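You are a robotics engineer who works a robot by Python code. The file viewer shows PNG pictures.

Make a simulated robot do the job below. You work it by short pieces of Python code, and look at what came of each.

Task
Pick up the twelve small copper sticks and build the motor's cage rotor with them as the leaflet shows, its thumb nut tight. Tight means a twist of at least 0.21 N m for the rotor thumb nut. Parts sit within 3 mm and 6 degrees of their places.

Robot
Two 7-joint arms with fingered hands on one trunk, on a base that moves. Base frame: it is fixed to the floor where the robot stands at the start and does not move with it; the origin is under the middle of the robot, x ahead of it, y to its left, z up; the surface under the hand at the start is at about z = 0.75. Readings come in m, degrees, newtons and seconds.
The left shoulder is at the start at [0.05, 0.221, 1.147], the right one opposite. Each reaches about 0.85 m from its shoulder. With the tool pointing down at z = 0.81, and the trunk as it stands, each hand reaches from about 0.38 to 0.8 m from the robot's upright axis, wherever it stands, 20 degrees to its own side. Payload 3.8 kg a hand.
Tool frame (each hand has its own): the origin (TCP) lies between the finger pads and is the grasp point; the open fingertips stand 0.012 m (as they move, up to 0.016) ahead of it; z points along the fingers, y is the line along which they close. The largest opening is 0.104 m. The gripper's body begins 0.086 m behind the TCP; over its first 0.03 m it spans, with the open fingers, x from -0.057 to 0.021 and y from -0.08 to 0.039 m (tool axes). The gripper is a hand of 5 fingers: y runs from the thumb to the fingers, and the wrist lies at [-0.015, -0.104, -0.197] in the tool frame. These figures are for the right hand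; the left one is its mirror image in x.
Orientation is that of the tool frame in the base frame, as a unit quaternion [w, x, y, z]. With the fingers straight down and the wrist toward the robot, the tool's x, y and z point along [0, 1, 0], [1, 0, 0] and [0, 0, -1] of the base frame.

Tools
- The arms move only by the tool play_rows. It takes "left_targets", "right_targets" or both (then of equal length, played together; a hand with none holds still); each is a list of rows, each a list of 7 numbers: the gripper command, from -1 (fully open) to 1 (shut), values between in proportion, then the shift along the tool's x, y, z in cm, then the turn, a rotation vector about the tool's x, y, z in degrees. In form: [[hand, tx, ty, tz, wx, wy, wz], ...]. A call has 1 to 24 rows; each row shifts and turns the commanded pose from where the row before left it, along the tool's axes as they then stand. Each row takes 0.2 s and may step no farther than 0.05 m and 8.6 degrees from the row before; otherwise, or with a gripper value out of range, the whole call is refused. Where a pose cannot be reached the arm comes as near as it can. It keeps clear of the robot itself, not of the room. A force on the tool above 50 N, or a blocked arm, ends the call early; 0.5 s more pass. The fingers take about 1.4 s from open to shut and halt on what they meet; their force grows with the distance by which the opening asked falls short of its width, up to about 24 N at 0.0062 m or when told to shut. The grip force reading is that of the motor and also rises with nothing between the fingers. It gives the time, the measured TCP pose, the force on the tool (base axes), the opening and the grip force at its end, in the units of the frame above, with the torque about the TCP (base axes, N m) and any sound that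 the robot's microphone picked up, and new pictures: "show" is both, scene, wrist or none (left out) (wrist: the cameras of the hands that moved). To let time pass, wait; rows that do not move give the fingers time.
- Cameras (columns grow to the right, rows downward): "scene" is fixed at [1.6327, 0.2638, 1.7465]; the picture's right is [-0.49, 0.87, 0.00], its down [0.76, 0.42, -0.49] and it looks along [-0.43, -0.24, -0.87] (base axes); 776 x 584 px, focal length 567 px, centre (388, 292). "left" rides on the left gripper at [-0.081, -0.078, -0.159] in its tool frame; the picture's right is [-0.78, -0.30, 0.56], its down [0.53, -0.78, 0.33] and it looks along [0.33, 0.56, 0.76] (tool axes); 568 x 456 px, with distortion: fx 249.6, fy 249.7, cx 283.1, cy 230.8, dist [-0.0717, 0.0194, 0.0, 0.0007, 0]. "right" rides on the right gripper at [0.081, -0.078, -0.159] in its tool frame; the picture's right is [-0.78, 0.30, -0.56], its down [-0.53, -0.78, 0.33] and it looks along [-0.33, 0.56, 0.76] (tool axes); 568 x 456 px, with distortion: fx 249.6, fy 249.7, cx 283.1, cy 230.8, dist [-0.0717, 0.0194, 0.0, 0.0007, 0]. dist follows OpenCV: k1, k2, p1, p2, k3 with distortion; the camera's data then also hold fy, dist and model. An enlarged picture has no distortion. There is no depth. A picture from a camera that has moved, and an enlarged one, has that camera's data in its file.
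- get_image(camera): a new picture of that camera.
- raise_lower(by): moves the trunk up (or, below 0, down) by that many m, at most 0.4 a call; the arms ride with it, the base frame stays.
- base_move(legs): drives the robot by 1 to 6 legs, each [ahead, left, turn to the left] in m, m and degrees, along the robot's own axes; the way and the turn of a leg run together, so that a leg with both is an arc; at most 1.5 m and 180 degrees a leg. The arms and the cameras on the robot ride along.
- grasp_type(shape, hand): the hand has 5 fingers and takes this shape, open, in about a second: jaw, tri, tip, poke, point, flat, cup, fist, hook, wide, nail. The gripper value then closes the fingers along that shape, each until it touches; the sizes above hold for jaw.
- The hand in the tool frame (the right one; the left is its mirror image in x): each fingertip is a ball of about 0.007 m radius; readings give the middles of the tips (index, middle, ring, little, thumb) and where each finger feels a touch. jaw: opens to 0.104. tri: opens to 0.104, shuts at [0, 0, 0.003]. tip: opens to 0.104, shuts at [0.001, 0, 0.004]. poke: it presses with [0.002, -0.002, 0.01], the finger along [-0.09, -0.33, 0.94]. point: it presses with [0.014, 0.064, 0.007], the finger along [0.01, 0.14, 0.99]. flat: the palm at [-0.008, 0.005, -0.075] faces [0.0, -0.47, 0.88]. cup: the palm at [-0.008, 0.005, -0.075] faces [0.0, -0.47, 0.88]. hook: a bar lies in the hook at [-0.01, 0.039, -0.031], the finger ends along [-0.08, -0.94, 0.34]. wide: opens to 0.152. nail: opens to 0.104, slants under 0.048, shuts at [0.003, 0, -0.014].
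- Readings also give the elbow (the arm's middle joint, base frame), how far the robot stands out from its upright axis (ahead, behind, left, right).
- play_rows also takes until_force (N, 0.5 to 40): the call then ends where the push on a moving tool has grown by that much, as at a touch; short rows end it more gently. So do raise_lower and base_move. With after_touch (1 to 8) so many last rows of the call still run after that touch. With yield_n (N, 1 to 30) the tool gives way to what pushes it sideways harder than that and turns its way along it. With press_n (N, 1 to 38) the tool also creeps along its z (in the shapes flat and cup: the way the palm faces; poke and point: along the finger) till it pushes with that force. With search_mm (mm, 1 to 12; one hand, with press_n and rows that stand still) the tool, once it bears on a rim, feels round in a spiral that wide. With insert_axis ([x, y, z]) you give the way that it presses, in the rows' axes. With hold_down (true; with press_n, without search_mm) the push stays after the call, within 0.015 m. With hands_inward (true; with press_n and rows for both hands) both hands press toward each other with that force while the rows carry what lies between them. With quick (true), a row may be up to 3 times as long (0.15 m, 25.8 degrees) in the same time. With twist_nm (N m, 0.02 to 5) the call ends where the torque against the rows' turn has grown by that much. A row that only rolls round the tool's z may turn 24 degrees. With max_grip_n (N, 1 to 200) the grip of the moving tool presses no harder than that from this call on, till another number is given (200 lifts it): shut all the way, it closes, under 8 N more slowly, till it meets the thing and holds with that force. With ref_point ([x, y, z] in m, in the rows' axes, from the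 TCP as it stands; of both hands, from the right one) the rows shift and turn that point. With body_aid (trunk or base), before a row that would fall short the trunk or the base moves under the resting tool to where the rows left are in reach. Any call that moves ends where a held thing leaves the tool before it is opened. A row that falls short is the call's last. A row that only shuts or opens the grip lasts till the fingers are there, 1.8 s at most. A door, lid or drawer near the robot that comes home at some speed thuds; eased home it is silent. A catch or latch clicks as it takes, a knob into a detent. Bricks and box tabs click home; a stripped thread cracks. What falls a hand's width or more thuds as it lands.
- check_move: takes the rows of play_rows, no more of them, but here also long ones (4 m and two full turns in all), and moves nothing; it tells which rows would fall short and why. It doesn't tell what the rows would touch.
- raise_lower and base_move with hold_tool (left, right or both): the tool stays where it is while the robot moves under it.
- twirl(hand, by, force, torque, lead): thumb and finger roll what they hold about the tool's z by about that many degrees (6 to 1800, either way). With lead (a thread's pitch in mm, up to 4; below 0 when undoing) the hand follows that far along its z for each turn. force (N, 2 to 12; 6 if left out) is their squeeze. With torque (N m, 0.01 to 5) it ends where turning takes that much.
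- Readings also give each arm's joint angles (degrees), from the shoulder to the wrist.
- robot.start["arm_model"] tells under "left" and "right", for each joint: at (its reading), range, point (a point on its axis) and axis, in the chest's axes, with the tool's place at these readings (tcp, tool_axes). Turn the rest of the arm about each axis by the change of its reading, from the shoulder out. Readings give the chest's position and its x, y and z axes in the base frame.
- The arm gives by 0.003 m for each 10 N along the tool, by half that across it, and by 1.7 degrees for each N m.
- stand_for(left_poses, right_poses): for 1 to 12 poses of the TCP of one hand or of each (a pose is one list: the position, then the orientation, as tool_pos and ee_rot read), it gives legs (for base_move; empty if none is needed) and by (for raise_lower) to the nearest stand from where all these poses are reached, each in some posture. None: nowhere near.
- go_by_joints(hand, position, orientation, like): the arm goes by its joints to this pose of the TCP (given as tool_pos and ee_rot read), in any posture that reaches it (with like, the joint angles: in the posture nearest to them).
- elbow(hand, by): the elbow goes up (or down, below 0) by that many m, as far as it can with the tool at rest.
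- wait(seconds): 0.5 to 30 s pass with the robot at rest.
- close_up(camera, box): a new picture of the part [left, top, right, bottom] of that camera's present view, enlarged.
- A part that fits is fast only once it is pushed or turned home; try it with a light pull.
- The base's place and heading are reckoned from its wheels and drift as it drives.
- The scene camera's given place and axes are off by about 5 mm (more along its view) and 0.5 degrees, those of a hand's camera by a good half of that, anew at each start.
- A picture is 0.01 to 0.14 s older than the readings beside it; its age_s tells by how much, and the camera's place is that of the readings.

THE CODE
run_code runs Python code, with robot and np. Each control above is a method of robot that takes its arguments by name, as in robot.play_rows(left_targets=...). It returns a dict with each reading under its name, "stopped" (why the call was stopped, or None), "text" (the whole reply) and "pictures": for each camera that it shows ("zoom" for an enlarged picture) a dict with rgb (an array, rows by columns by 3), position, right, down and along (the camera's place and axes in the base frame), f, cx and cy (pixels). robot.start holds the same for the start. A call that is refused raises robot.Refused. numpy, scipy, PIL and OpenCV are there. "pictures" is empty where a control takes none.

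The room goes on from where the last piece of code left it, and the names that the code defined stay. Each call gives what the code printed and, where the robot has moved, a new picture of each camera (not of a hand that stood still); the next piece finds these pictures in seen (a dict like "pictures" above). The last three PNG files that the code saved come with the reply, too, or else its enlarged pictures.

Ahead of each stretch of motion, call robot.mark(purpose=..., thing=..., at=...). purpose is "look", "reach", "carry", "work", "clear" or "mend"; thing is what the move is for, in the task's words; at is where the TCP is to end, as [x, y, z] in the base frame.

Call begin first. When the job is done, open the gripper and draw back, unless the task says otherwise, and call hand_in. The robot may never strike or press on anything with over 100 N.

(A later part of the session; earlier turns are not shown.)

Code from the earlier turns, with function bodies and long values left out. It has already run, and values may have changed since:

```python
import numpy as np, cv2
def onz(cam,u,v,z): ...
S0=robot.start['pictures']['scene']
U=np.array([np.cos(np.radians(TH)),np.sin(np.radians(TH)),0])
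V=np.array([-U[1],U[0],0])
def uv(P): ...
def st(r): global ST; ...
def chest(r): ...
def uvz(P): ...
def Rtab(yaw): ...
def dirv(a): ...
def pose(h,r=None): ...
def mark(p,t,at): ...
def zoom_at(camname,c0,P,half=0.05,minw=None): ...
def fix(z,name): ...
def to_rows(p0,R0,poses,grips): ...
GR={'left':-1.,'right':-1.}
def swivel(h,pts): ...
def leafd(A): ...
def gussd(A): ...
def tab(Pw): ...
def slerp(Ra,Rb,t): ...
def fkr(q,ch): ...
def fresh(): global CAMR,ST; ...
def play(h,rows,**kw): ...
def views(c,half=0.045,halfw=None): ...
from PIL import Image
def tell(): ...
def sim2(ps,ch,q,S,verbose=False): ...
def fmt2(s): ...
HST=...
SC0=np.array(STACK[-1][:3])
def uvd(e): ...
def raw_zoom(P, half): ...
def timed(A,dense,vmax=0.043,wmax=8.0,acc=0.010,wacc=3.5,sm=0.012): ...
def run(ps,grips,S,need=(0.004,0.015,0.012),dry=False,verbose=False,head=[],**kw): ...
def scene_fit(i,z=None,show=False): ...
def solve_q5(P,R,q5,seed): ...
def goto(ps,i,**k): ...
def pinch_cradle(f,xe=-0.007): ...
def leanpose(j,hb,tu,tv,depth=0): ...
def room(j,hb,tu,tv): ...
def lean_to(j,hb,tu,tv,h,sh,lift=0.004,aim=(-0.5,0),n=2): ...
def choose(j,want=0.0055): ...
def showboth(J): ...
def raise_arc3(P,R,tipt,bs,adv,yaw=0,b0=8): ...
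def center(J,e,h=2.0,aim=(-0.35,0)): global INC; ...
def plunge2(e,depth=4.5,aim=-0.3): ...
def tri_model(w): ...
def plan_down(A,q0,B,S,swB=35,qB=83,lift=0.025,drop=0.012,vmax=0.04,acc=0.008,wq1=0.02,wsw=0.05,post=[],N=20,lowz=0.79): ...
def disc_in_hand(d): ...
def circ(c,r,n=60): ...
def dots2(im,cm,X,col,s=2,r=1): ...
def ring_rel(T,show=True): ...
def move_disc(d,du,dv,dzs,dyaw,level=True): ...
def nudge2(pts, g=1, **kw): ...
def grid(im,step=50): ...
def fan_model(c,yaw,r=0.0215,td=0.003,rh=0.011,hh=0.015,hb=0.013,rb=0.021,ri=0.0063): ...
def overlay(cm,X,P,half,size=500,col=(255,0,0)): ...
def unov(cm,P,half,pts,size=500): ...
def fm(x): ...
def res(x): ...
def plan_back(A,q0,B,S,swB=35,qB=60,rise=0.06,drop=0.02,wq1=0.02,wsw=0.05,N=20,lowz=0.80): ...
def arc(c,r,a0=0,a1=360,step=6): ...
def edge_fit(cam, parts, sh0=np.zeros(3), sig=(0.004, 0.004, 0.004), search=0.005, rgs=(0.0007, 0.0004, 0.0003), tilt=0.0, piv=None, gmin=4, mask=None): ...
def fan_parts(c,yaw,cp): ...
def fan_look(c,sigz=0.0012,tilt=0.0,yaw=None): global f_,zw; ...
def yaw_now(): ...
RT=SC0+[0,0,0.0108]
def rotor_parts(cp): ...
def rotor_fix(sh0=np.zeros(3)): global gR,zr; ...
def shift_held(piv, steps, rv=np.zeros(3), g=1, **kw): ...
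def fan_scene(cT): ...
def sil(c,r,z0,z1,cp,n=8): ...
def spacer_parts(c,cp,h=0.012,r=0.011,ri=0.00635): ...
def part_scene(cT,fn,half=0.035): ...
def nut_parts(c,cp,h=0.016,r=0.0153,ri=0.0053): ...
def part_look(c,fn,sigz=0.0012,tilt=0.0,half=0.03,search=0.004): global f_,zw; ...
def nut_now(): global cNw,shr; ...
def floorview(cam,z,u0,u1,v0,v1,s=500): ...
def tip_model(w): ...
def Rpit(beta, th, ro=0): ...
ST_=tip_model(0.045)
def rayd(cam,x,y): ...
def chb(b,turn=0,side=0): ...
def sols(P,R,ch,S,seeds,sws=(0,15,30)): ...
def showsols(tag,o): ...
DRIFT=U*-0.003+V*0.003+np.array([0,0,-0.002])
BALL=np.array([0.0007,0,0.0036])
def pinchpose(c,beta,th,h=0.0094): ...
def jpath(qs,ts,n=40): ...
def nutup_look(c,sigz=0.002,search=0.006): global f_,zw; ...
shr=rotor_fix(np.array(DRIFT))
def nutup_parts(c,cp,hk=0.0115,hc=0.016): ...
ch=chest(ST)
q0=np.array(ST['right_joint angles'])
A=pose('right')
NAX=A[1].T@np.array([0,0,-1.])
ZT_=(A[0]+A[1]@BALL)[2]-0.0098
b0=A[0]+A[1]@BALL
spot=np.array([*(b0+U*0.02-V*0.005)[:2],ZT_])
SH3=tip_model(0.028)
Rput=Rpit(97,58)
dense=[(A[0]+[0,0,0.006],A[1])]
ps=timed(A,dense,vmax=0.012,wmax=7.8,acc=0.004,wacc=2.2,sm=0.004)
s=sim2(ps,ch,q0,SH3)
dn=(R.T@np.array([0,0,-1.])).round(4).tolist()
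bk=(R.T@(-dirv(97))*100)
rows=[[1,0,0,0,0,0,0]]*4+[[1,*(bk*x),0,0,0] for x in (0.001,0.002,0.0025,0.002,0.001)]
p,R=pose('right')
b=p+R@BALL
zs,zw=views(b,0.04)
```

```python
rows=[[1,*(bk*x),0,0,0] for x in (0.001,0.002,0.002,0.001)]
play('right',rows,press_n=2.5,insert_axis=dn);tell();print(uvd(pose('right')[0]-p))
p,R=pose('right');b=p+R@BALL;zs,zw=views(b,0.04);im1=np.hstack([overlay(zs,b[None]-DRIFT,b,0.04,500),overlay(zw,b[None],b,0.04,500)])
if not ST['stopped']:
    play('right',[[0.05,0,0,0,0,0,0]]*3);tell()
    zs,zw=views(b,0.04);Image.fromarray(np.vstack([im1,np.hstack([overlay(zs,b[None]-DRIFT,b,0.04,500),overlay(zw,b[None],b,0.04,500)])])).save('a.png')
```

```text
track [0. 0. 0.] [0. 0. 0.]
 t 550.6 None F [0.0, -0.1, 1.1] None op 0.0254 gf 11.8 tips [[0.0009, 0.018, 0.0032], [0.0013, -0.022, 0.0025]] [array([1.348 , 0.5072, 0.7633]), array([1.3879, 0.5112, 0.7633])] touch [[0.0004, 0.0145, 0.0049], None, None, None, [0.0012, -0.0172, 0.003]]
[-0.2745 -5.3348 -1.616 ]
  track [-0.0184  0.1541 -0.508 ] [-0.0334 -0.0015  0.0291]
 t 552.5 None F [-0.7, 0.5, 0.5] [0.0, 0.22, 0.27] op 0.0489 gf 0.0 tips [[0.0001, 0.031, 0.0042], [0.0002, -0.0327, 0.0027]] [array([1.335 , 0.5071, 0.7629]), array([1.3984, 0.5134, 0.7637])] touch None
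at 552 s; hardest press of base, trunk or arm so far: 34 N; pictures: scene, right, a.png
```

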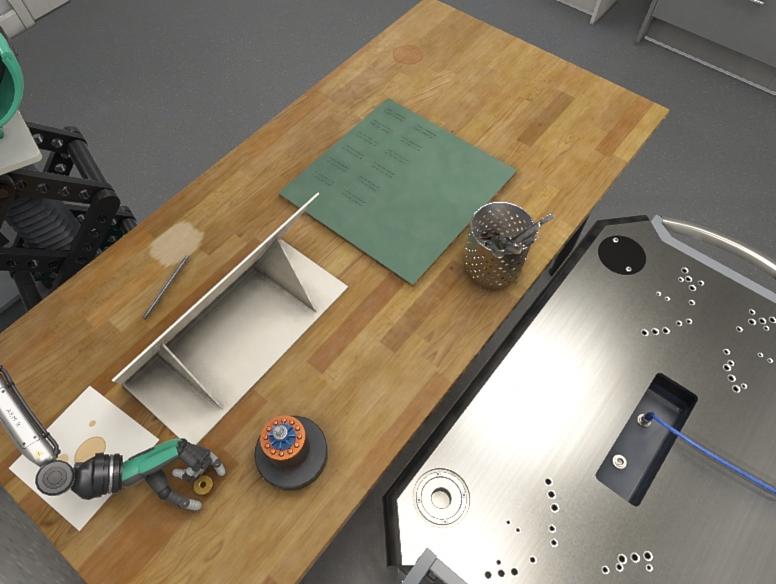

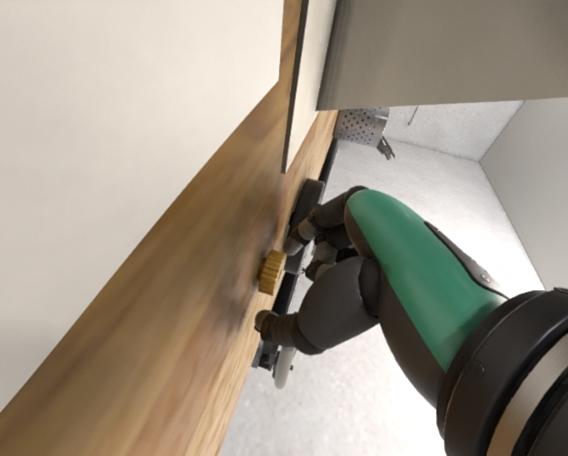

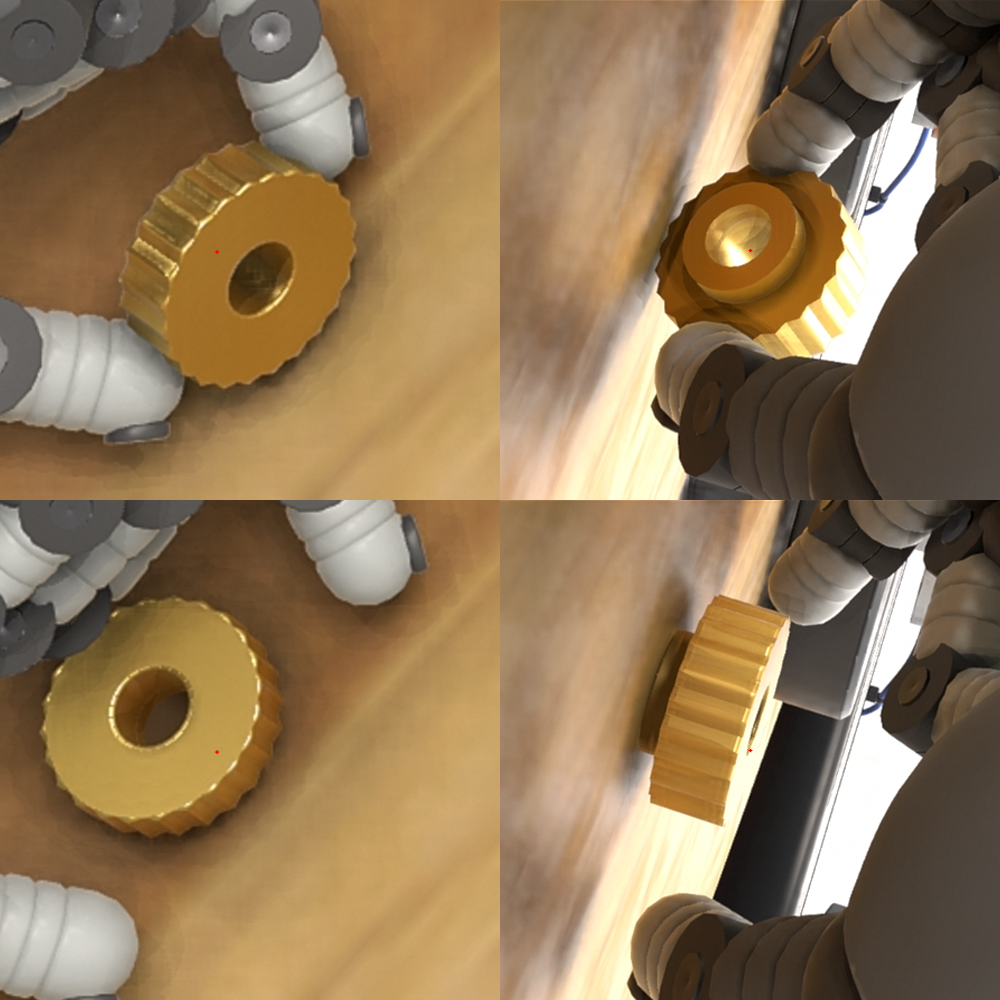

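```python
c0=fix(S0,'scene');c_=onz(c0,203,485,0.762);cN=np.array([c_[0],c_[1],0.752]);zs=fix(zoom_at('scene',c0,cN,0.04),'scene')
ff=edge_fit(zs,nut_parts(cN,zs['position'])[:2],sh0=np.array([7e-5,7e-5,0]),sig=(0.004,0.004,0.0001),search=0.005);cN=cN+ff['sh'];print(uv(cN),ff['n'])
zw=raw_zoom(cN+DRIFT+[0,0,0.008],0.025);SIDEN=zw;Image.fromarray(np.hstack([overlay(zs,ff['X'],cN+[0,0,0.008],0.03,600),overlay(zw,np.array([cN+DRIFT+[0,0,z_] for z_ in np.arange(0,0.0201,0.002)]),cN+DRIFT+[0,0,0.008],0.025,600)])).save('a.png')
ch=chest(ST);q0=np.array(ST['right_joint angles']);A=pose('right');cNr=cN+U*-0.002+V*0.002;cNr[2]=ZT_+0.0005;SN=tri_model(0.05)
for yaw in (105,115,125,135):
    showsols('yaw %d'%yaw,sols(cNr+[0,0,0.0125],Rtab(yaw),ch,SN,[(130,129,-130,50,-72,38,135)],sws=(-10,0,10,20)))
    showsols('   hover',sols(cNr+[0,0,0.040],Rtab(yaw),ch,tri_model(0.104),[(130,129,-130,50,-72,38,135)],sws=(0,10)))
```

```text
[1.3701 0.4958] [(82, 0.15), (31, 0.16)]
yaw 105 | sw20 [ 110  133 -131   67  -76   22  164] m7 fore 0.048 leaf 0.032 arb 0.037 low 0.751 | sw0 [ 122  140 -124   67  -95   32  166] m6 fore 0.048 leaf 0.032 arb 0.037 low 0.751
   hover | sw0 [ 119  141 -120   71  -96   34  169] m2 fore 0.048 leaf 0.021 arb 0.033 low 0.778 | sw10 [ 112  138 -123   71  -88   29  170] m2 fore 0.049 leaf 0.021 arb 0.033 low 0.778
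yaw 115 | sw19 [ 112  132 -132   61  -56   27  136] m14 fore 0.061 leaf 0.028 arb 0.031 low 0.751 | sw9 [ 118  135 -128   61  -69   31  141] m11 fore 0.062 leaf 0.028 arb 0.031 low 0.751
   hover | sw9 [ 113  136 -123   65  -71   33  145] m10 fore 0.063 leaf 0.014 arb 0.026 low 0.778 | sw0 [ 119  139 -120   65  -82   37  147] m7 fore 0.063 leaf 0.014 arb 0.026 low 0.778
yaw 125 | sw9 [ 120  132 -129   54  -57   38  121] m14 fore 0.071 leaf 0.025 arb 0.027 low 0.751 | sw19 [ 115  129 -134   54  -44   35  117] m13 fore 0.070 leaf 0.025 arb 0.027 low 0.751
   hover | sw9 [ 115  134 -124   59  -59   39  126] m13 fore 0.074 leaf 0.012 arb 0.021 low 0.778 | sw0 [ 121  136 -120   59  -71   43  129] m10 fore 0.073 leaf 0.012 arb 0.021 low 0.778
yaw 135 | sw0 [ 129  131 -126   44  -61   50  108] m15 fore 0.073 leaf 0.031 arb 0.025 low 0.751 | sw9 [ 124  129 -132   44  -50   47  105] m15 fore 0.074 leaf 0.031 arb 0.025 low 0.751
   hover | sw9 [ 118  130 -126   50  -52   47  110] m16 fore 0.080 leaf 0.021 arb 0.019 low 0.778 | sw0 [ 123  133 -121   50  -63   51  113] m14 fore 0.079 leaf 0.021 arb 0.019 low 0.778
at 552 s; hardest press of base, trunk or arm so far: 34 N; pictures: a.png
```

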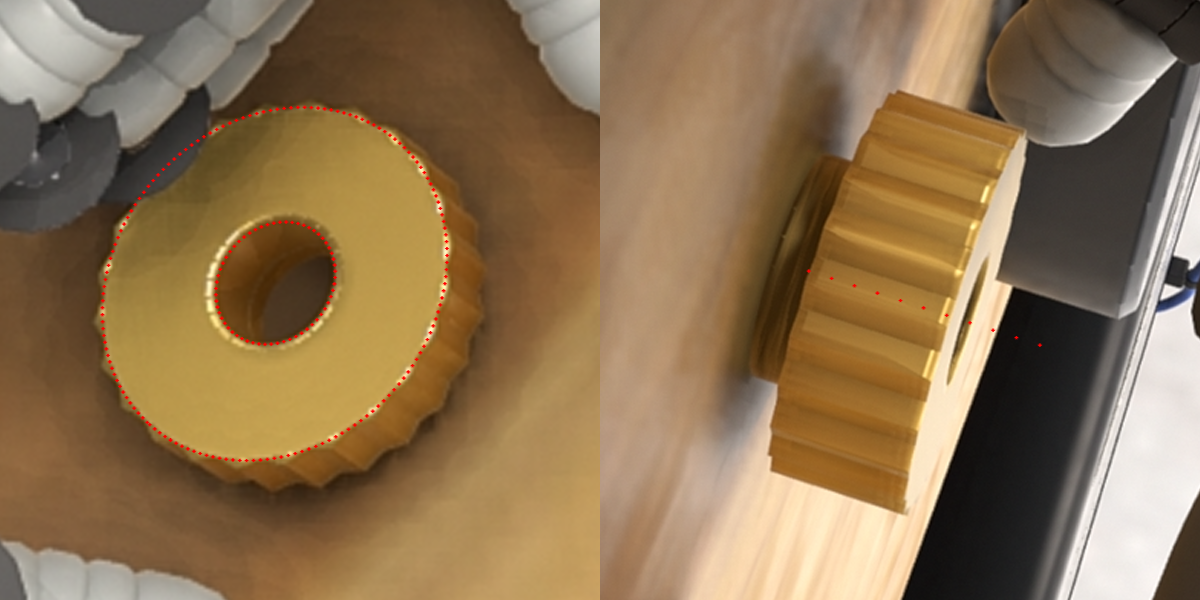

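```python
Rp=Rtab(133);Pg=cNr+[0,0,0.0125];Hv=(Pg+[0,0,0.028],Rp);b0=A[0]+A[1]@BALL;b1=Hv[0]+Rp@BALL;dense=[(A[0]+[0,0,0.008]+V*0.003,A[1])]
for t in np.linspace(0,1,25)[1:]:
    R=slerp(A[1],Rp,t);b=(1-t)*(b0+V*0.003)+t*b1+(U*0.012+V*0.016)*np.sin(np.pi*t);b[2]=b0[2]+0.008+(b1[2]-b0[2]-0.008)*min(t*3.5,1)+0.010*np.sin(np.pi*t);dense.append((b-R@BALL,R))
ps=timed(A,dense,vmax=0.015,wmax=8,acc=0.005,wacc=2.5,sm=0.004);s=sim2(ps,ch,q0,ST_);print(fmt2(s),len(ps),s['marg'].round())
def nutgap(P,R,S,c): X=P+S[:,:3]@R.T;return (np.hypot(np.maximum(np.hypot(*(X[:,:2]-c[:2]).T)-0.016,0),np.maximum(X[:,2]-c[2]-0.016,0))-S[:,3]).min()
print([round(nutgap(P,R,tip_model(0.05),cNr)*1000,1) for P,R in [A]+ps])
if len(ps)<=24 and s['leaf']>0.02 and s['fore']>0.03 and s['marg'].min()>2.5:
    mark('mend','rotor thumb nut',Pg);r=run(ps,0.05,ST_);tell();print(ST['right_joint angles'])
    if r and not r['stopped']:
        st(robot.grasp_type(shape='tri',hand='right'));GR['right']=-1;fresh();tell();cNw=part_look(cNr,nut_parts,sigz=0.0015,search=0.006);print(uvz(pose('right')[0]))
```

```text
q[ 105  125 -134   52  -29   40  104] sw  30 err0.000 marg  1(j2) dq 11 fore0.078 leaf0.018 cup0.531 arb0.043 low0.758 14 [ 32.   1.  13.  43. 124.  59.  68.]
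[np.float64(9.5), np.float64(10.1), np.float64(12.4), np.float64(14.2), np.float64(19.1), np.float64(26.4), np.float64(30.8), np.float64(31.1), np.float64(29.8), np.float64(27.2), np.float64(24.0), np.float64(21.0), np.float64(19.3), np.float64(18.8), np.float64(18.0)]
at 552 s; hardest press of base, trunk or arm so far: 34 N; pictures: none, as the robot has not moved
```

```python
ok=None
for bu,bv,v0 in ((0.012,0.028,0.010),(0.016,0.035,0.014),(0.008,0.04,0.018)):
    dense=[(A[0]+[0,0,0.008]+V*v0,A[1])]
    for t in np.linspace(0,1,25)[1:]:
        R=slerp(A[1],Rp,t);b=(1-t)*(b0+V*v0)+t*b1+(U*bu+V*bv)*np.sin(np.pi*t);b[2]=b0[2]+0.008+(b1[2]-b0[2]-0.008)*min(t*3.5,1)+0.008*np.sin(np.pi*t);dense.append((b-R@BALL,R))
    ps=timed(A,dense,vmax=0.015,wmax=8,acc=0.005,wacc=2.5,sm=0.004);s=sim2(ps,ch,q0,ST_);g_=min(nutgap(P,R,tip_model(0.05),cNr) for P,R in ps);print(fmt2(s),len(ps),round(g_,4))
    if ok is None and s['leaf']>0.022 and s['fore']>0.03 and s['marg'].min()>2.6 and g_>0.006 and s['arb']>0.02: ok=ps
if ok:
    mark('mend','rotor thumb nut',Pg);r=run(ok,0.05,ST_);tell();print(ST['right_joint angles'])
    if r and not r['stopped']:
        st(robot.grasp_type(shape='tri',hand='right'));GR['right']=-1;fresh();tell();cNw=part_look(cNr,nut_parts,sigz=0.0015,search=0.006);print(uvz(pose('right')[0]))
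```

```text
q[ 106  126 -133   52  -31   40  105] sw  28 err0.000 marg  2(j2) dq 10 fore0.078 leaf0.018 cup0.529 arb0.038 low0.756 15 0.0108
q[ 107  126 -133   52  -32   41  105] sw  27 err0.000 marg  2(j2) dq 10 fore0.078 leaf0.018 cup0.530 arb0.037 low0.756 15 0.011
q[ 107  126 -132   52  -33   41  106] sw  26 err0.000 marg  2(j2) dq 11 fore0.078 leaf0.018 cup0.522 arb0.031 low0.756 15 0.0112
at 552 s; hardest press of base, trunk or arm so far: 34 N; pictures: none, as the robot has not moved
```

```python
print(q0);s=sim2(ps,ch,q0,ST_,True)
for P,R in ps[-4:]:
    X=tab(P+ST_[:,:3]@R.T);print((leafd(X)-ST_[:,3]).round(3).argmin(),(gussd(X)-ST_[:,3]).round(3).min(),(leafd(X)-ST_[:,3]).min().round(3),X[7].round(3))
```

```text
[ 138.5  145.7 -119.2   44.9  -40.    56.5    6.7]
   [1.366 0.511 0.767] [ 139  145 -119   44  -40   57    7] sw -15 fore 0.106 leaf 0.046 cup 0.550 arb 0.043 low 0.756
   [1.366 0.518 0.77 ] [ 140  143 -120   42  -40   57    7] sw -15 fore 0.103 leaf 0.053 cup 0.547 arb 0.039 low 0.759
   [1.366 0.526 0.774] [ 140  142 -120   40  -40   58    8] sw -15 fore 0.100 leaf 0.062 cup 0.543 arb 0.035 low 0.763
   [1.368 0.531 0.778] [ 139  141 -120   41  -40   56   13] sw -14 fore 0.099 leaf 0.072 cup 0.540 arb 0.033 low 0.768
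   [1.37  0.538 0.785] [ 136  140 -121   43  -40   53   21] sw -11 fore 0.097 leaf 0.087 cup 0.534 arb 0.032 low 0.773
   [1.372 0.546 0.793] [ 133  137 -122   44  -39   49   32] sw  -8 fore 0.094 leaf 0.100 cup 0.529 arb 0.031 low 0.780
   [1.373 0.55  0.797] [ 131  135 -123   44  -39   47   41] sw  -4 fore 0.091 leaf 0.091 cup 0.525 arb 0.033 low 0.784
   [1.374 0.552 0.798] [ 128  133 -125   44  -38   45   51] sw  -0 fore 0.087 leaf 0.079 cup 0.523 arb 0.034 low 0.784
   [1.375 0.55  0.799] [ 125  131 -127   44  -38   44   62] sw   4 fore 0.083 leaf 0.067 cup 0.522 arb 0.035 low 0.784
   [1.374 0.544 0.798] [ 122  129 -129   45  -37   42   72] sw   9 fore 0.081 leaf 0.055 cup 0.522 arb 0.036 low 0.784
   [1.373 0.535 0.797] [ 118  128 -130   47  -36   41   82] sw  14 fore 0.079 leaf 0.043 cup 0.524 arb 0.038 low 0.783
   [1.371 0.522 0.795] [ 114  127 -131   49  -35   41   91] sw  19 fore 0.079 leaf 0.032 cup 0.526 arb 0.040 low 0.782
   [1.37  0.51  0.793] [ 110  127 -132   51  -34   41   99] sw  23 fore 0.078 leaf 0.024 cup 0.529 arb 0.041 low 0.781
   [1.369 0.501 0.791] [ 108  126 -132   52  -33   41  104] sw  25 fore 0.078 leaf 0.019 cup 0.531 arb 0.043 low 0.780
   [1.368 0.498 0.791] [ 107  126 -132   52  -33   41  106] sw  26 fore 0.078 leaf 0.018 cup 0.532 arb 0.044 low 0.779
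7 0.081 0.032 [1.337 0.411 0.933]
7 0.078 0.024 [1.33  0.411 0.942]
7 0.077 0.019 [1.326 0.411 0.948]
7 0.077 0.018 [1.325 0.411 0.95 ]
at 552 s; hardest press of base, trunk or arm so far: 34 N; pictures: none, as the robot has not moved
```

```python
Rp=Rtab(137);Hv=(Pg+[0,0,0.028],Rp);b1=Hv[0]+Rp@BALL;bu,bv,v0=0.012,0.018,0.006;dense=[(A[0]+[0,0,0.008]+V*v0,A[1])]
for t in np.linspace(0,1,25)[1:]:
    R=slerp(A[1],Rp,t);b=(1-t)*(b0+V*v0)+t*b1+(U*bu+V*bv)*np.sin(np.pi*t);b[2]=b0[2]+0.008+(b1[2]-b0[2]-0.008)*min(t*3.5,1)+0.006*np.sin(np.pi*t);dense.append((b-R@BALL,R))
ps=timed(A,dense,vmax=0.015,wmax=8,acc=0.005,wacc=2.5,sm=0.004);s=sim2(ps,ch,q0,ST_);print(fmt2(s),len(ps));rows=to_rows(*A,ps,[0.05]*len(ps));t_=robot.check_move(right_targets=rows)['text'];print(t_[:40])
if s['leaf']>0.019 and s['err']<0.002 and t_.startswith('every row'):
    mark('mend','rotor thumb nut',Pg);r=play('right',rows);tell();print(ST['right_joint angles'])
    if not r['stopped']:
        st(robot.grasp_type(shape='tri',hand='right'));GR['right']=-1;fresh();tell();cNw=part_look(cNr,nut_parts,sigz=0.0015,search=0.006);print(uvz(pose('right')[0]))
```

```text
q[ 109  125 -134   49  -31   45  100] sw  26 err0.000 marg  2(j2) dq 10 fore0.079 leaf0.023 cup0.530 arb0.041 low0.757 14
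every row is in reach
right fingertips a
  track [ 0.0751 -1.5572  0.2359] [-0.1128  0.124   0.3574]
 t 555.6 None F [0.6, 0.2, 1.7] None op 0.0489 gf 0.0 tips [[0.0001, 0.031, 0.0042], [0.0002, -0.0327, 0.0027]] [array([1.3453, 0.517 , 0.7872]), array([1.3921, 0.4738, 0.7887])] touch None
[108.3, 124.2, -134.7, 48.2, -28.3, 45.2, 99.2]
 t 556.5 None F [-0.1, -0.4, 0.4] None op 0.0932 gf 0.1 tips [[0.0096, 0.0573, 0.0028], [0.0001, -0.0589, 0.0016]] [array([1.3198, 0.5279, 0.7888]), array([1.4118, 0.4563, 0.79  ])] touch None
[ 0.23 -2.91  2.94] [(81, 0.06), (56, -0.03), (13, 0.05)] 0.108 tilt [-0. -0.  0.] in tool axes [ 0. -0.  0.] bottom centre in tool [ 1.  -0.8 38.5]
[1.3685 0.4962 0.7916]
at 557 s; hardest press of base, trunk or arm so far: 34 N; pictures: scene, right, b.png
```

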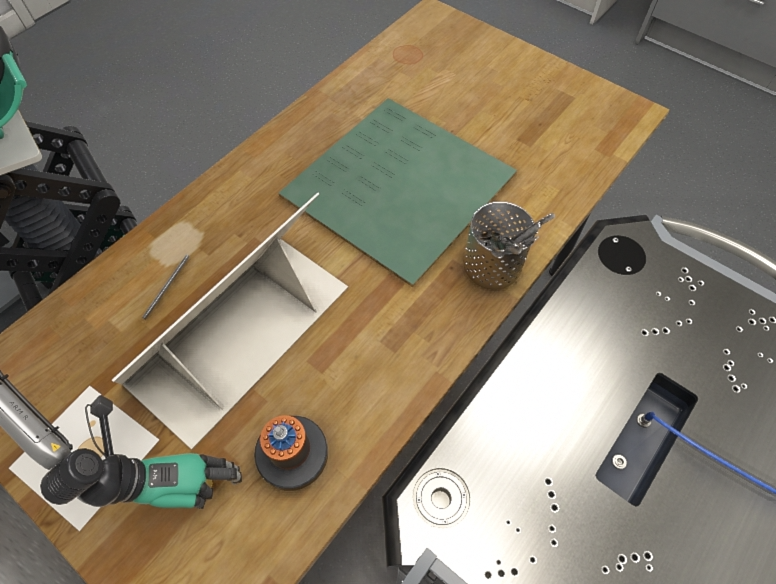

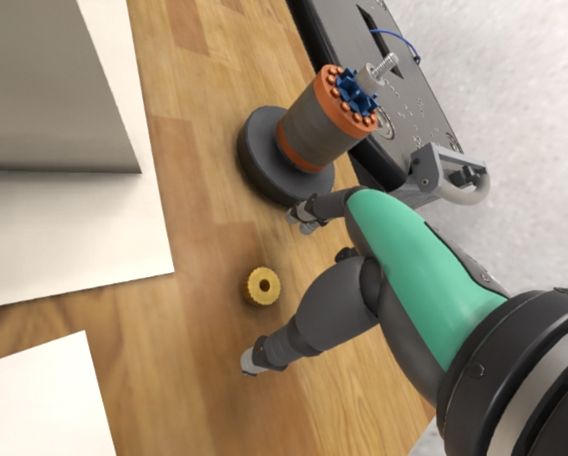

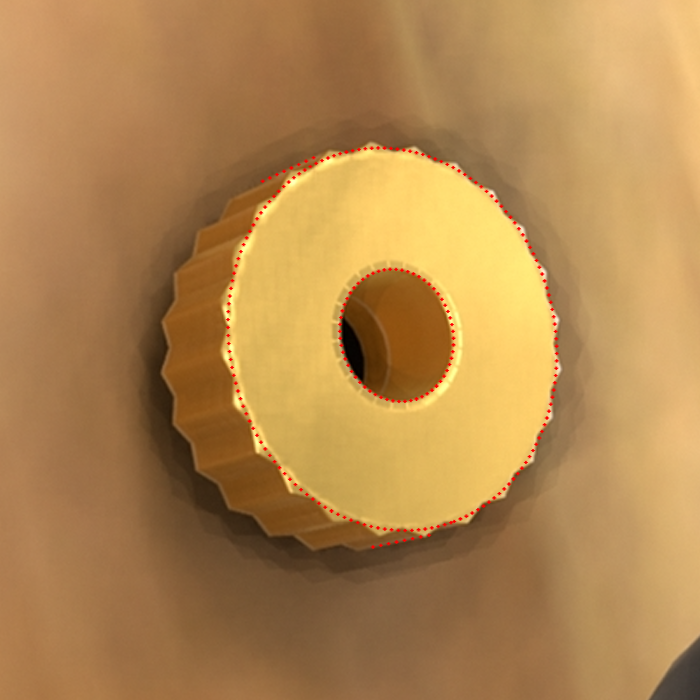

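```python
p,R=pose('right');dl=(cNw-p-R@np.array([0.0005,0.0005,0]))*[1,1,0];dl+=R@np.array([-0.0004,0.0004,0])*[1,1,0];mark('mend','rotor thumb nut',p+dl-[0,0,0.028])
zs_=(3,8,13,18,22,24.5,26,27.2,28.4,29.6,30.8);ps=[(p+dl*min(z_/10,1)-[0,0,z_/1000],R) for z_ in zs_];gs=np.interp(np.arange(len(ps)),[0,4],[-0.6,0.1])
play('right',to_rows(p,R,ps,gs),until_force=2.0);tell();print(uvd(pose('right')[0]-p))
cNw=part_look(cNw,nut_parts,sigz=0.002);print(ST['right_fingertips'])
```

```text
track [0. 0. 0.] [0. 0. 0.]
 t 560.0 stopped in row 11 (right hand): the force on the tool changed by as much as was asked; the commanded pose now lies on the row's line, as far along as the tool got F [-0.6, 0.2, 1.4] None op 0.0469 gf 0.0 tips [[0.0093, 0.03, 0.0038], [-0.0003, -0.0308, 0.0029]] [array([1.3408, 0.5105, 0.7579]), array([1.392 , 0.4764, 0.7588])] touch [None, None, None, None, [0.003, -0.0347, 0.0112]]
   ["stopped in row 11 (right hand): the force on the tool changed by as much as was asked; the commanded pose now lies on the row's line, as far along as the tool got"]
[  0.7014   0.8084 -29.9105]
[ 0.6   0.14 -0.2 ] [(76, 0.03), (53, -0.06), (15, 0.01)] 0.120 tilt [-0. -0.  0.] in tool axes [ 0. -0.  0.] bottom centre in tool [ 1.6 -1.1  8.8]
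[[0.0093, 0.03, 0.0038], [-0.0091, 0.0316, 0.0039], [-0.0251, -0.0076, -0.0551], [-0.0373, -0.0082, -0.0621], [-0.0003, -0.0308, 0.0029]]
at 560 s; hardest press of base, trunk or arm so far: 34 N; pictures: scene, right, b.png
```

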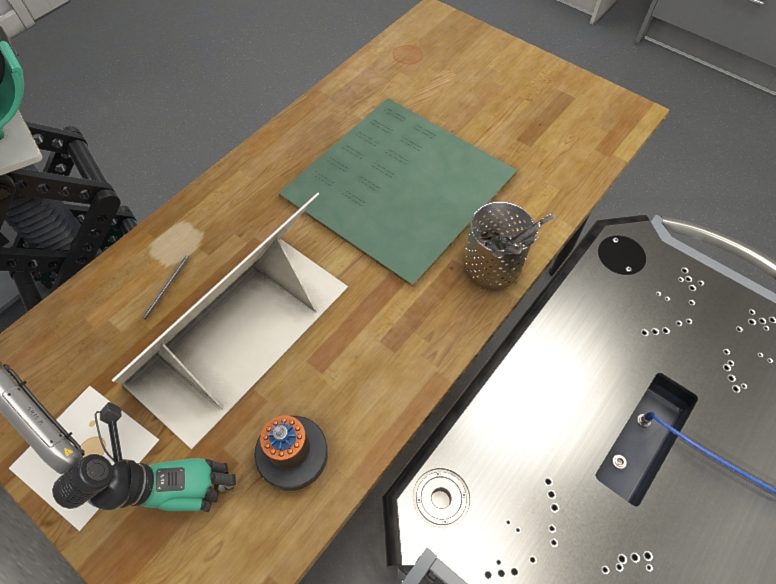

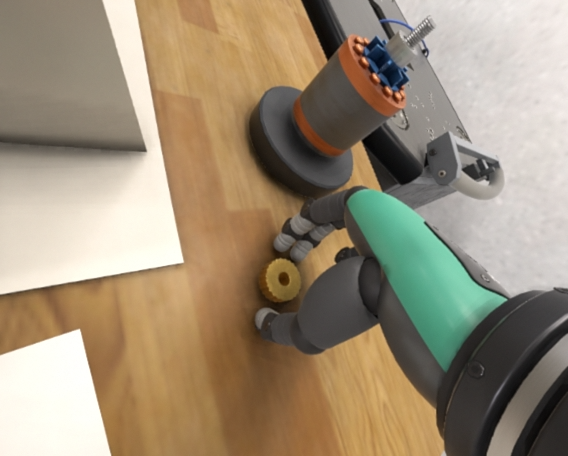

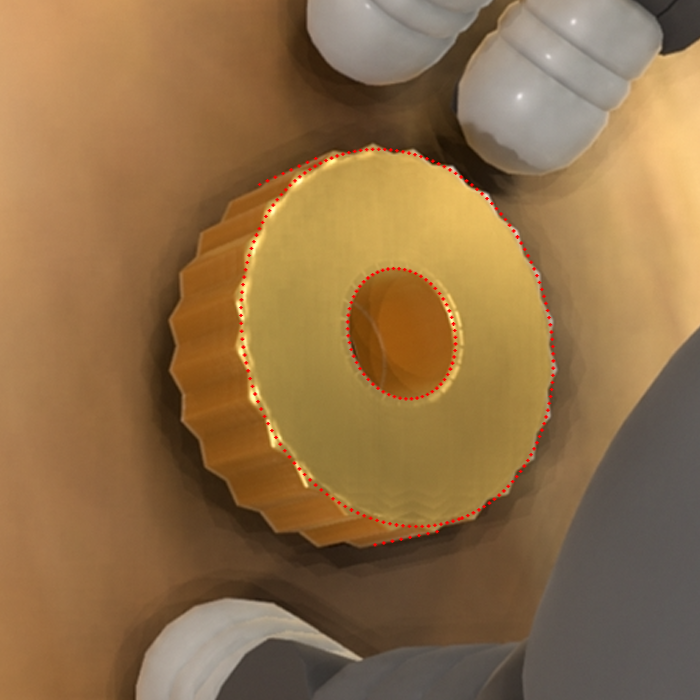

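```python
ZCAL=zw;PCAL=pose('right')
play('right',[[1,0,0,0,0,0,0]]*10,max_grip_n=4);tell();cNw=part_look(cNw,nut_parts,sigz=0.002);print(ST['right_fingertips'])
```

```text
track [ 0.1397 -0.0957  0.0897] [-0.0058 -0.0034 -0.0062]
 t 562.2 None F [0.0, 0.2, 1.3] [0.06, -0.26, 1.45] op 0.0267 gf 2.4 tips [[0.0081, 0.0176, 0.0043], [0.0, -0.0235, 0.0029]] [array([1.3509, 0.5029, 0.7575]), array([1.3866, 0.481 , 0.7589])] touch [[0.0071, 0.0124, 0.0043], [-0.0084, 0.0135, 0.0039], None, None, [0.0, -0.0189, 0.0048]]
[ 1.07 -0.67  0.3 ] [(82, 0.05), (55, -0.11), (14, 0.0)] 0.127 tilt [-0. -0.  0.] in tool axes [ 0. -0.  0.] bottom centre in tool [ 1.4 -2.2  8.6]
[[0.0081, 0.0176, 0.0043], [-0.0092, 0.019, 0.0039], [-0.0251, -0.0058, -0.0603], [-0.0356, -0.0076, -0.0652], [0.0, -0.0235, 0.0029]]
at 562 s; hardest press of base, trunk or arm so far: 34 N; pictures: scene, right, b.png
```

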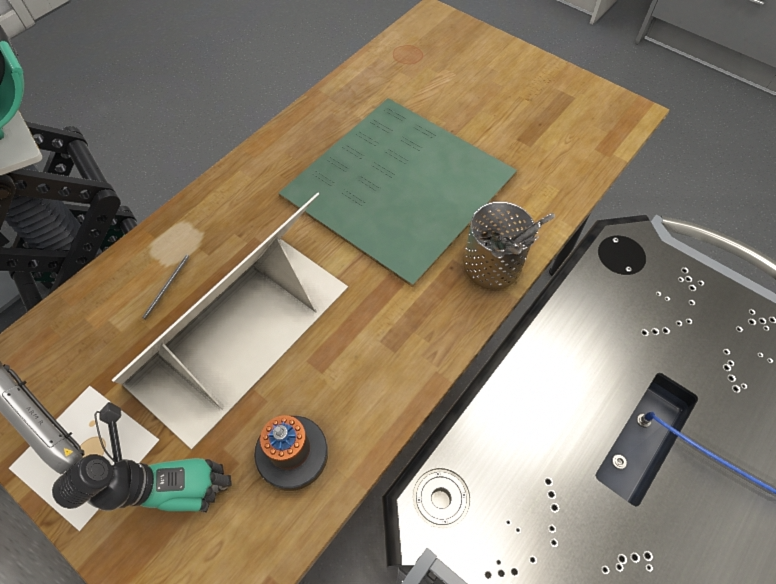

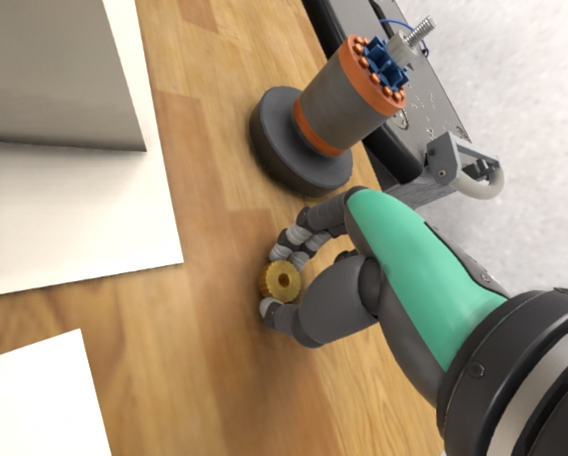

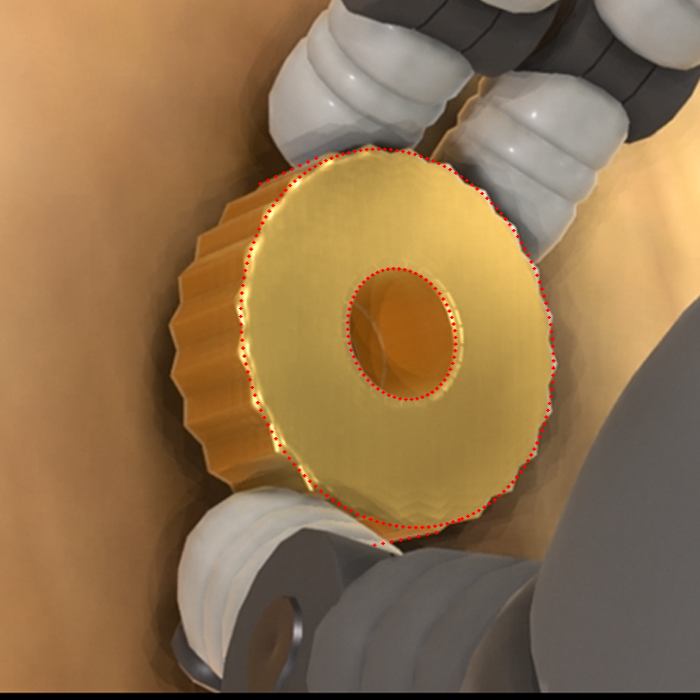

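```python
import time
print(SC0,RT,uvz(SC0),uvz(RT),shr,DRIFT,U,V)
print(ST['text'])
```

```text
[ 1.5405 -0.0332  0.851 ] [ 1.5405 -0.0332  0.8618] [1.24   0.5784 0.851 ] [1.24   0.5784 0.8618] [-0.0022  0.0015 -0.0006] [-0.0024  0.0035 -0.002 ] [ 0.9856 -0.1693  0.    ] [0.1693 0.9856 0.    ]
clock: 562.2
left_tool_pos: [0.7686, -0.7972, 1.0405]
left_ee_rot: [0.001, -0.515, 0.857, -0.001]
left_force: [0.6, -0.1, 0.5]
left_mean force: [-0.02, 0.0, -0.07]
left_ft_torque: [-0.01, -0.02, -0.01]
left_opening: 0.1037
left_gripper_force: 0.0
left_shape: jaw
left_fingertips: [[-0.0057, 0.0587, 0.0031], [0.0111, 0.0594, 0.0033], [0.0285, 0.0599, -0.0006], [0.043, 0.0565, -0.0187], [-0.0002, -0.059, 0.0015]]
left_joint angles: [46.7, 42.9, -25.0, 120.0, 41.3, -100.3, 38.4]
left_elbow: [0.9363, -1.1156, 1.0448]
right_tool_pos: [1.6532, -0.1348, 0.7622]
right_ee_rot: [-0.001, -0.322, 0.947, 0.0]
right_force: [0.0, 0.2, 1.3]
right_mean force: [0.06, -0.26, 1.45]
right_ft_torque: [0.0, 0.0, -0.03]
right_opening: 0.0267
right_gripper_force: 2.4
right_shape: tri
right_fingertips: [[0.0081, 0.0176, 0.0043], [-0.0092, 0.019, 0.0039], [-0.0251, -0.0058, -0.0603], [-0.0356, -0.0076, -0.0652], [0.0, -0.0235, 0.0029]]
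right_touch: [[0.0071, 0.0124, 0.0043], [-0.0084, 0.0135, 0.0039], -, -, [0.0, -0.0189, 0.0048]]
right_joint angles: [122.1, 125.7, -136.9, 41.2, -39.6, 48.1, 99.2]
right_elbow: [1.6093, -0.4745, 1.1049]
right joints allow a turn about the tool's z of: [50.0, -10.0]
trunk travel left (down, up): [-0.271, 0.185]
robot x, y, heading: [1.3071, -0.8456, 151.8]
stands out: [0.577, 0.374, 0.49, 0.859]
chest position: [1.3105, -0.851, 1.2002]
chest axes: [[-0.8783, 0.4693, -0.0916], [-0.4713, -0.882, 0.0], [-0.0808, 0.0431, 0.9958]]
hardest press of base, trunk or arm so far: 34 N
stops so far: 2
at 562 s; hardest press of base, trunk or arm so far: 34 N; pictures: none, as the robot has not moved
```

```python
from PIL import Image
c=fresh();p,R=pose('right')
S0=robot.get_image(camera='scene')['pictures']['scene']
zs=fix(zoom_at('scene',fix(S0,'scene'),(SC0+p)/2+[0,0,0.03],0.16),'scene')
Image.fromarray(zs['rgb']).save('a.png')
Image.fromarray(cv2.resize(c['rgb'],None,fx=1.6,fy=1.6,interpolation=cv2.INTER_CUBIC)).save('b.png')
Image.fromarray(S0['rgb']).save('c.png')
print(uvz(p),yaw_now())
```

```text
[1.3693 0.4969 0.7618] 137.31996118644454
at 562 s; hardest press of base, trunk or arm so far: 34 N; pictures: a.png, b.png, c.png
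```

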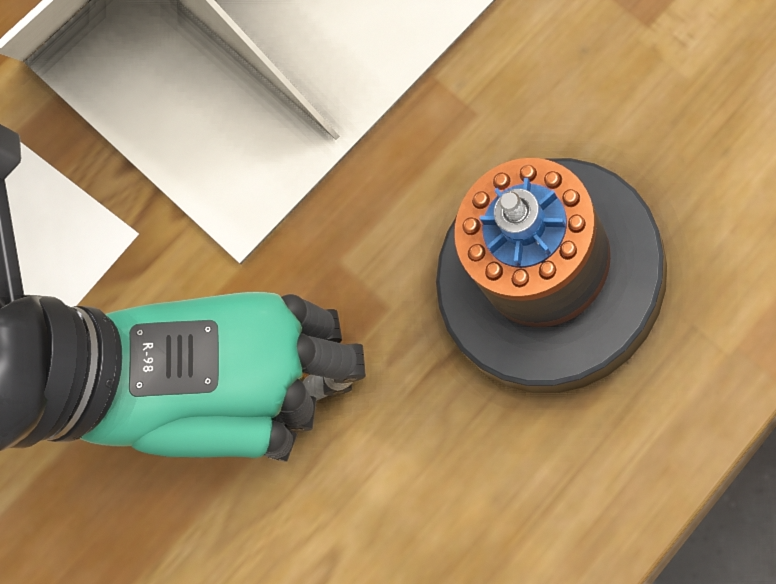

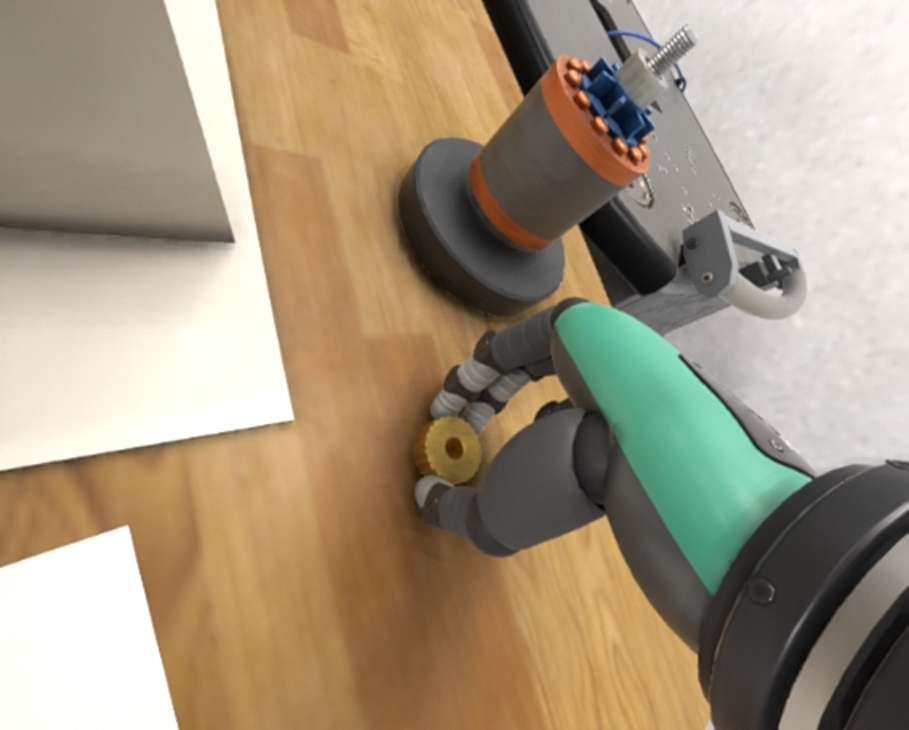

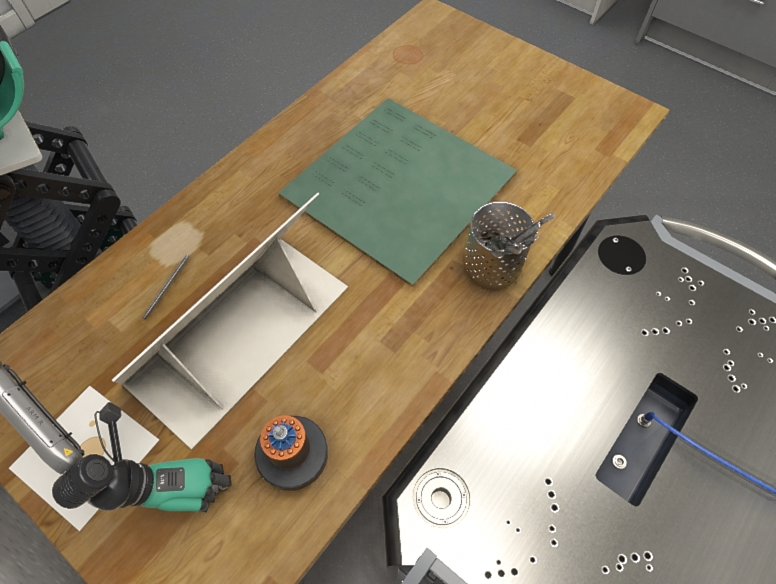

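```python
ch=chest(ST);q0=np.array(ST['right_joint angles']);Stri=tri_model(0.031)
PT=SC0+DRIFT*[1,1,0];PT[2]=0.9052+0.011
seedsN=[[63,106,-89,71,68,-54,84],[34,100,-60,60,73,-71,103],[71,112,-98,73,80,-34,47],[20,90,-40,50,70,-80,120]]
seedsP=[[49,112,-100,60,-7,28,126],[100,120,-130,50,-30,45,100],[70,115,-110,55,10,50,90]]
for y in (-20,-10,0,10,20,30,45,60,75,90,105):
    showsols('N%d'%y,sols(PT,Rtab(y),ch,Stri,seedsN,sws=(0,15,30,45,60)))
for y in (100,110,120,135,150,165,180,195):
    showsols('P%d'%y,sols(PT,Rtab(y),ch,Stri,seedsP,sws=(0,15,30,45,60)))
print('swivel now',swivel('right',fkr(q0,ch)[2]), uvz(np.array(fix(S0,'scene')['position'])))
```

```text
N-20
N-10
N0 | sw0 [ 58  78 -55  25  53 -94 108] m21 fore 0.091 leaf 0.132 arb 0.005 low 0.904 | sw14 [ 73  79 -85  25  68 -91 109] m22 fore 0.095 leaf 0.132 arb 0.005 low 0.904
N10 | sw0 [ 10  83  -8  42  52 -93 106] m22 fore 0.090 leaf 0.126 arb 0.005 low 0.904 | sw15 [ 46  88 -58  42  66 -88 109] m26 fore 0.099 leaf 0.126 arb 0.005 low 0.904
N20 | sw15 [ 101   94 -112   52   64  -84  105] m30 fore 0.099 leaf 0.115 arb 0.006 low 0.904 | sw29 [ 20  96 -45  52  77 -78 107] m36 fore 0.108 leaf 0.115 arb 0.006 low 0.904
N30 | sw15 [  92   99 -104   60   62  -79  100] m35 fore 0.098 leaf 0.105 arb 0.006 low 0.904 | sw29 [ 43 100 -68  60  74 -73 102] m42 fore 0.107 leaf 0.105 arb 0.006 low 0.904
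N45 | sw0 [ 118  108 -117   68   48  -77   85] m29 fore 0.085 leaf 0.091 arb 0.007 low 0.904 | sw15 [  89  105 -101   68   60  -71   90] m41 fore 0.095 leaf 0.091 arb 0.007 low 0.904
N60 | sw0 [ 113  113 -112   73   50  -68   72] m33 fore 0.083 leaf 0.082 arb 0.006 low 0.904 | sw15 [  89  110 -101   73   60  -61   78] m36 fore 0.093 leaf 0.082 arb 0.006 low 0.904
N75 | sw0 [ 111  117 -110   75   54  -59   56] m29 fore 0.082 leaf 0.078 arb 0.005 low 0.904 | sw15 [  89  114 -102   75   64  -51   62] m32 fore 0.091 leaf 0.078 arb 0.005 low 0.904
N90 | sw0 [ 110  119 -108   74   64  -51   36] m27 fore 0.082 leaf 0.079 arb 0.004 low 0.904 | sw15 [  90  117 -103   74   73  -43   40] m30 fore 0.091 leaf 0.079 arb 0.004 low 0.904
N105 | sw0 [ 109  120 -108   70   79  -46   11] m27 fore 0.083 leaf 0.085 arb 0.003 low 0.904 | sw15 [  91  117 -104   70   90  -38   12] m29 fore 0.092 leaf 0.085 arb 0.003 low 0.904
P100
P110 | sw60 [ 30 115 -85  68 -15  20 149] m22 fore 0.108 leaf 0.083 arb 0.003 low 0.904 | sw45 [ 51 114 -92  67 -45  24 168] m4 fore 0.105 leaf 0.083 arb 0.003 low 0.904
P120 | sw45 [ 54 113 -94  62 -28  29 143] m29 fore 0.107 leaf 0.078 arb 0.003 low 0.904 | sw59 [ 33 113 -87  62  -2  27 128] m34 fore 0.111 leaf 0.078 arb 0.003 low 0.904
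P135 | sw0 [ 113  114 -111   51  -68   53  136] m33 fore 0.086 leaf 0.075 arb 0.003 low 0.904 | sw15 [  97  112 -108   51  -52   48  132] m35 fore 0.096 leaf 0.075 arb 0.003 low 0.904
P150 | sw0 [ 124  106 -120   33  -58   65  111] m26 fore 0.088 leaf 0.079 arb 0.003 low 0.904 | sw15 [ 108  103 -119   33  -42   62  109] m27 fore 0.095 leaf 0.079 arb 0.003 low 0.904
P165
P180
P195
swivel now 17.336645070901305 [1.3347 0.8634 1.7497]
at 562 s; hardest press of base, trunk or arm so far: 34 N; pictures: none, as the robot has not moved
```

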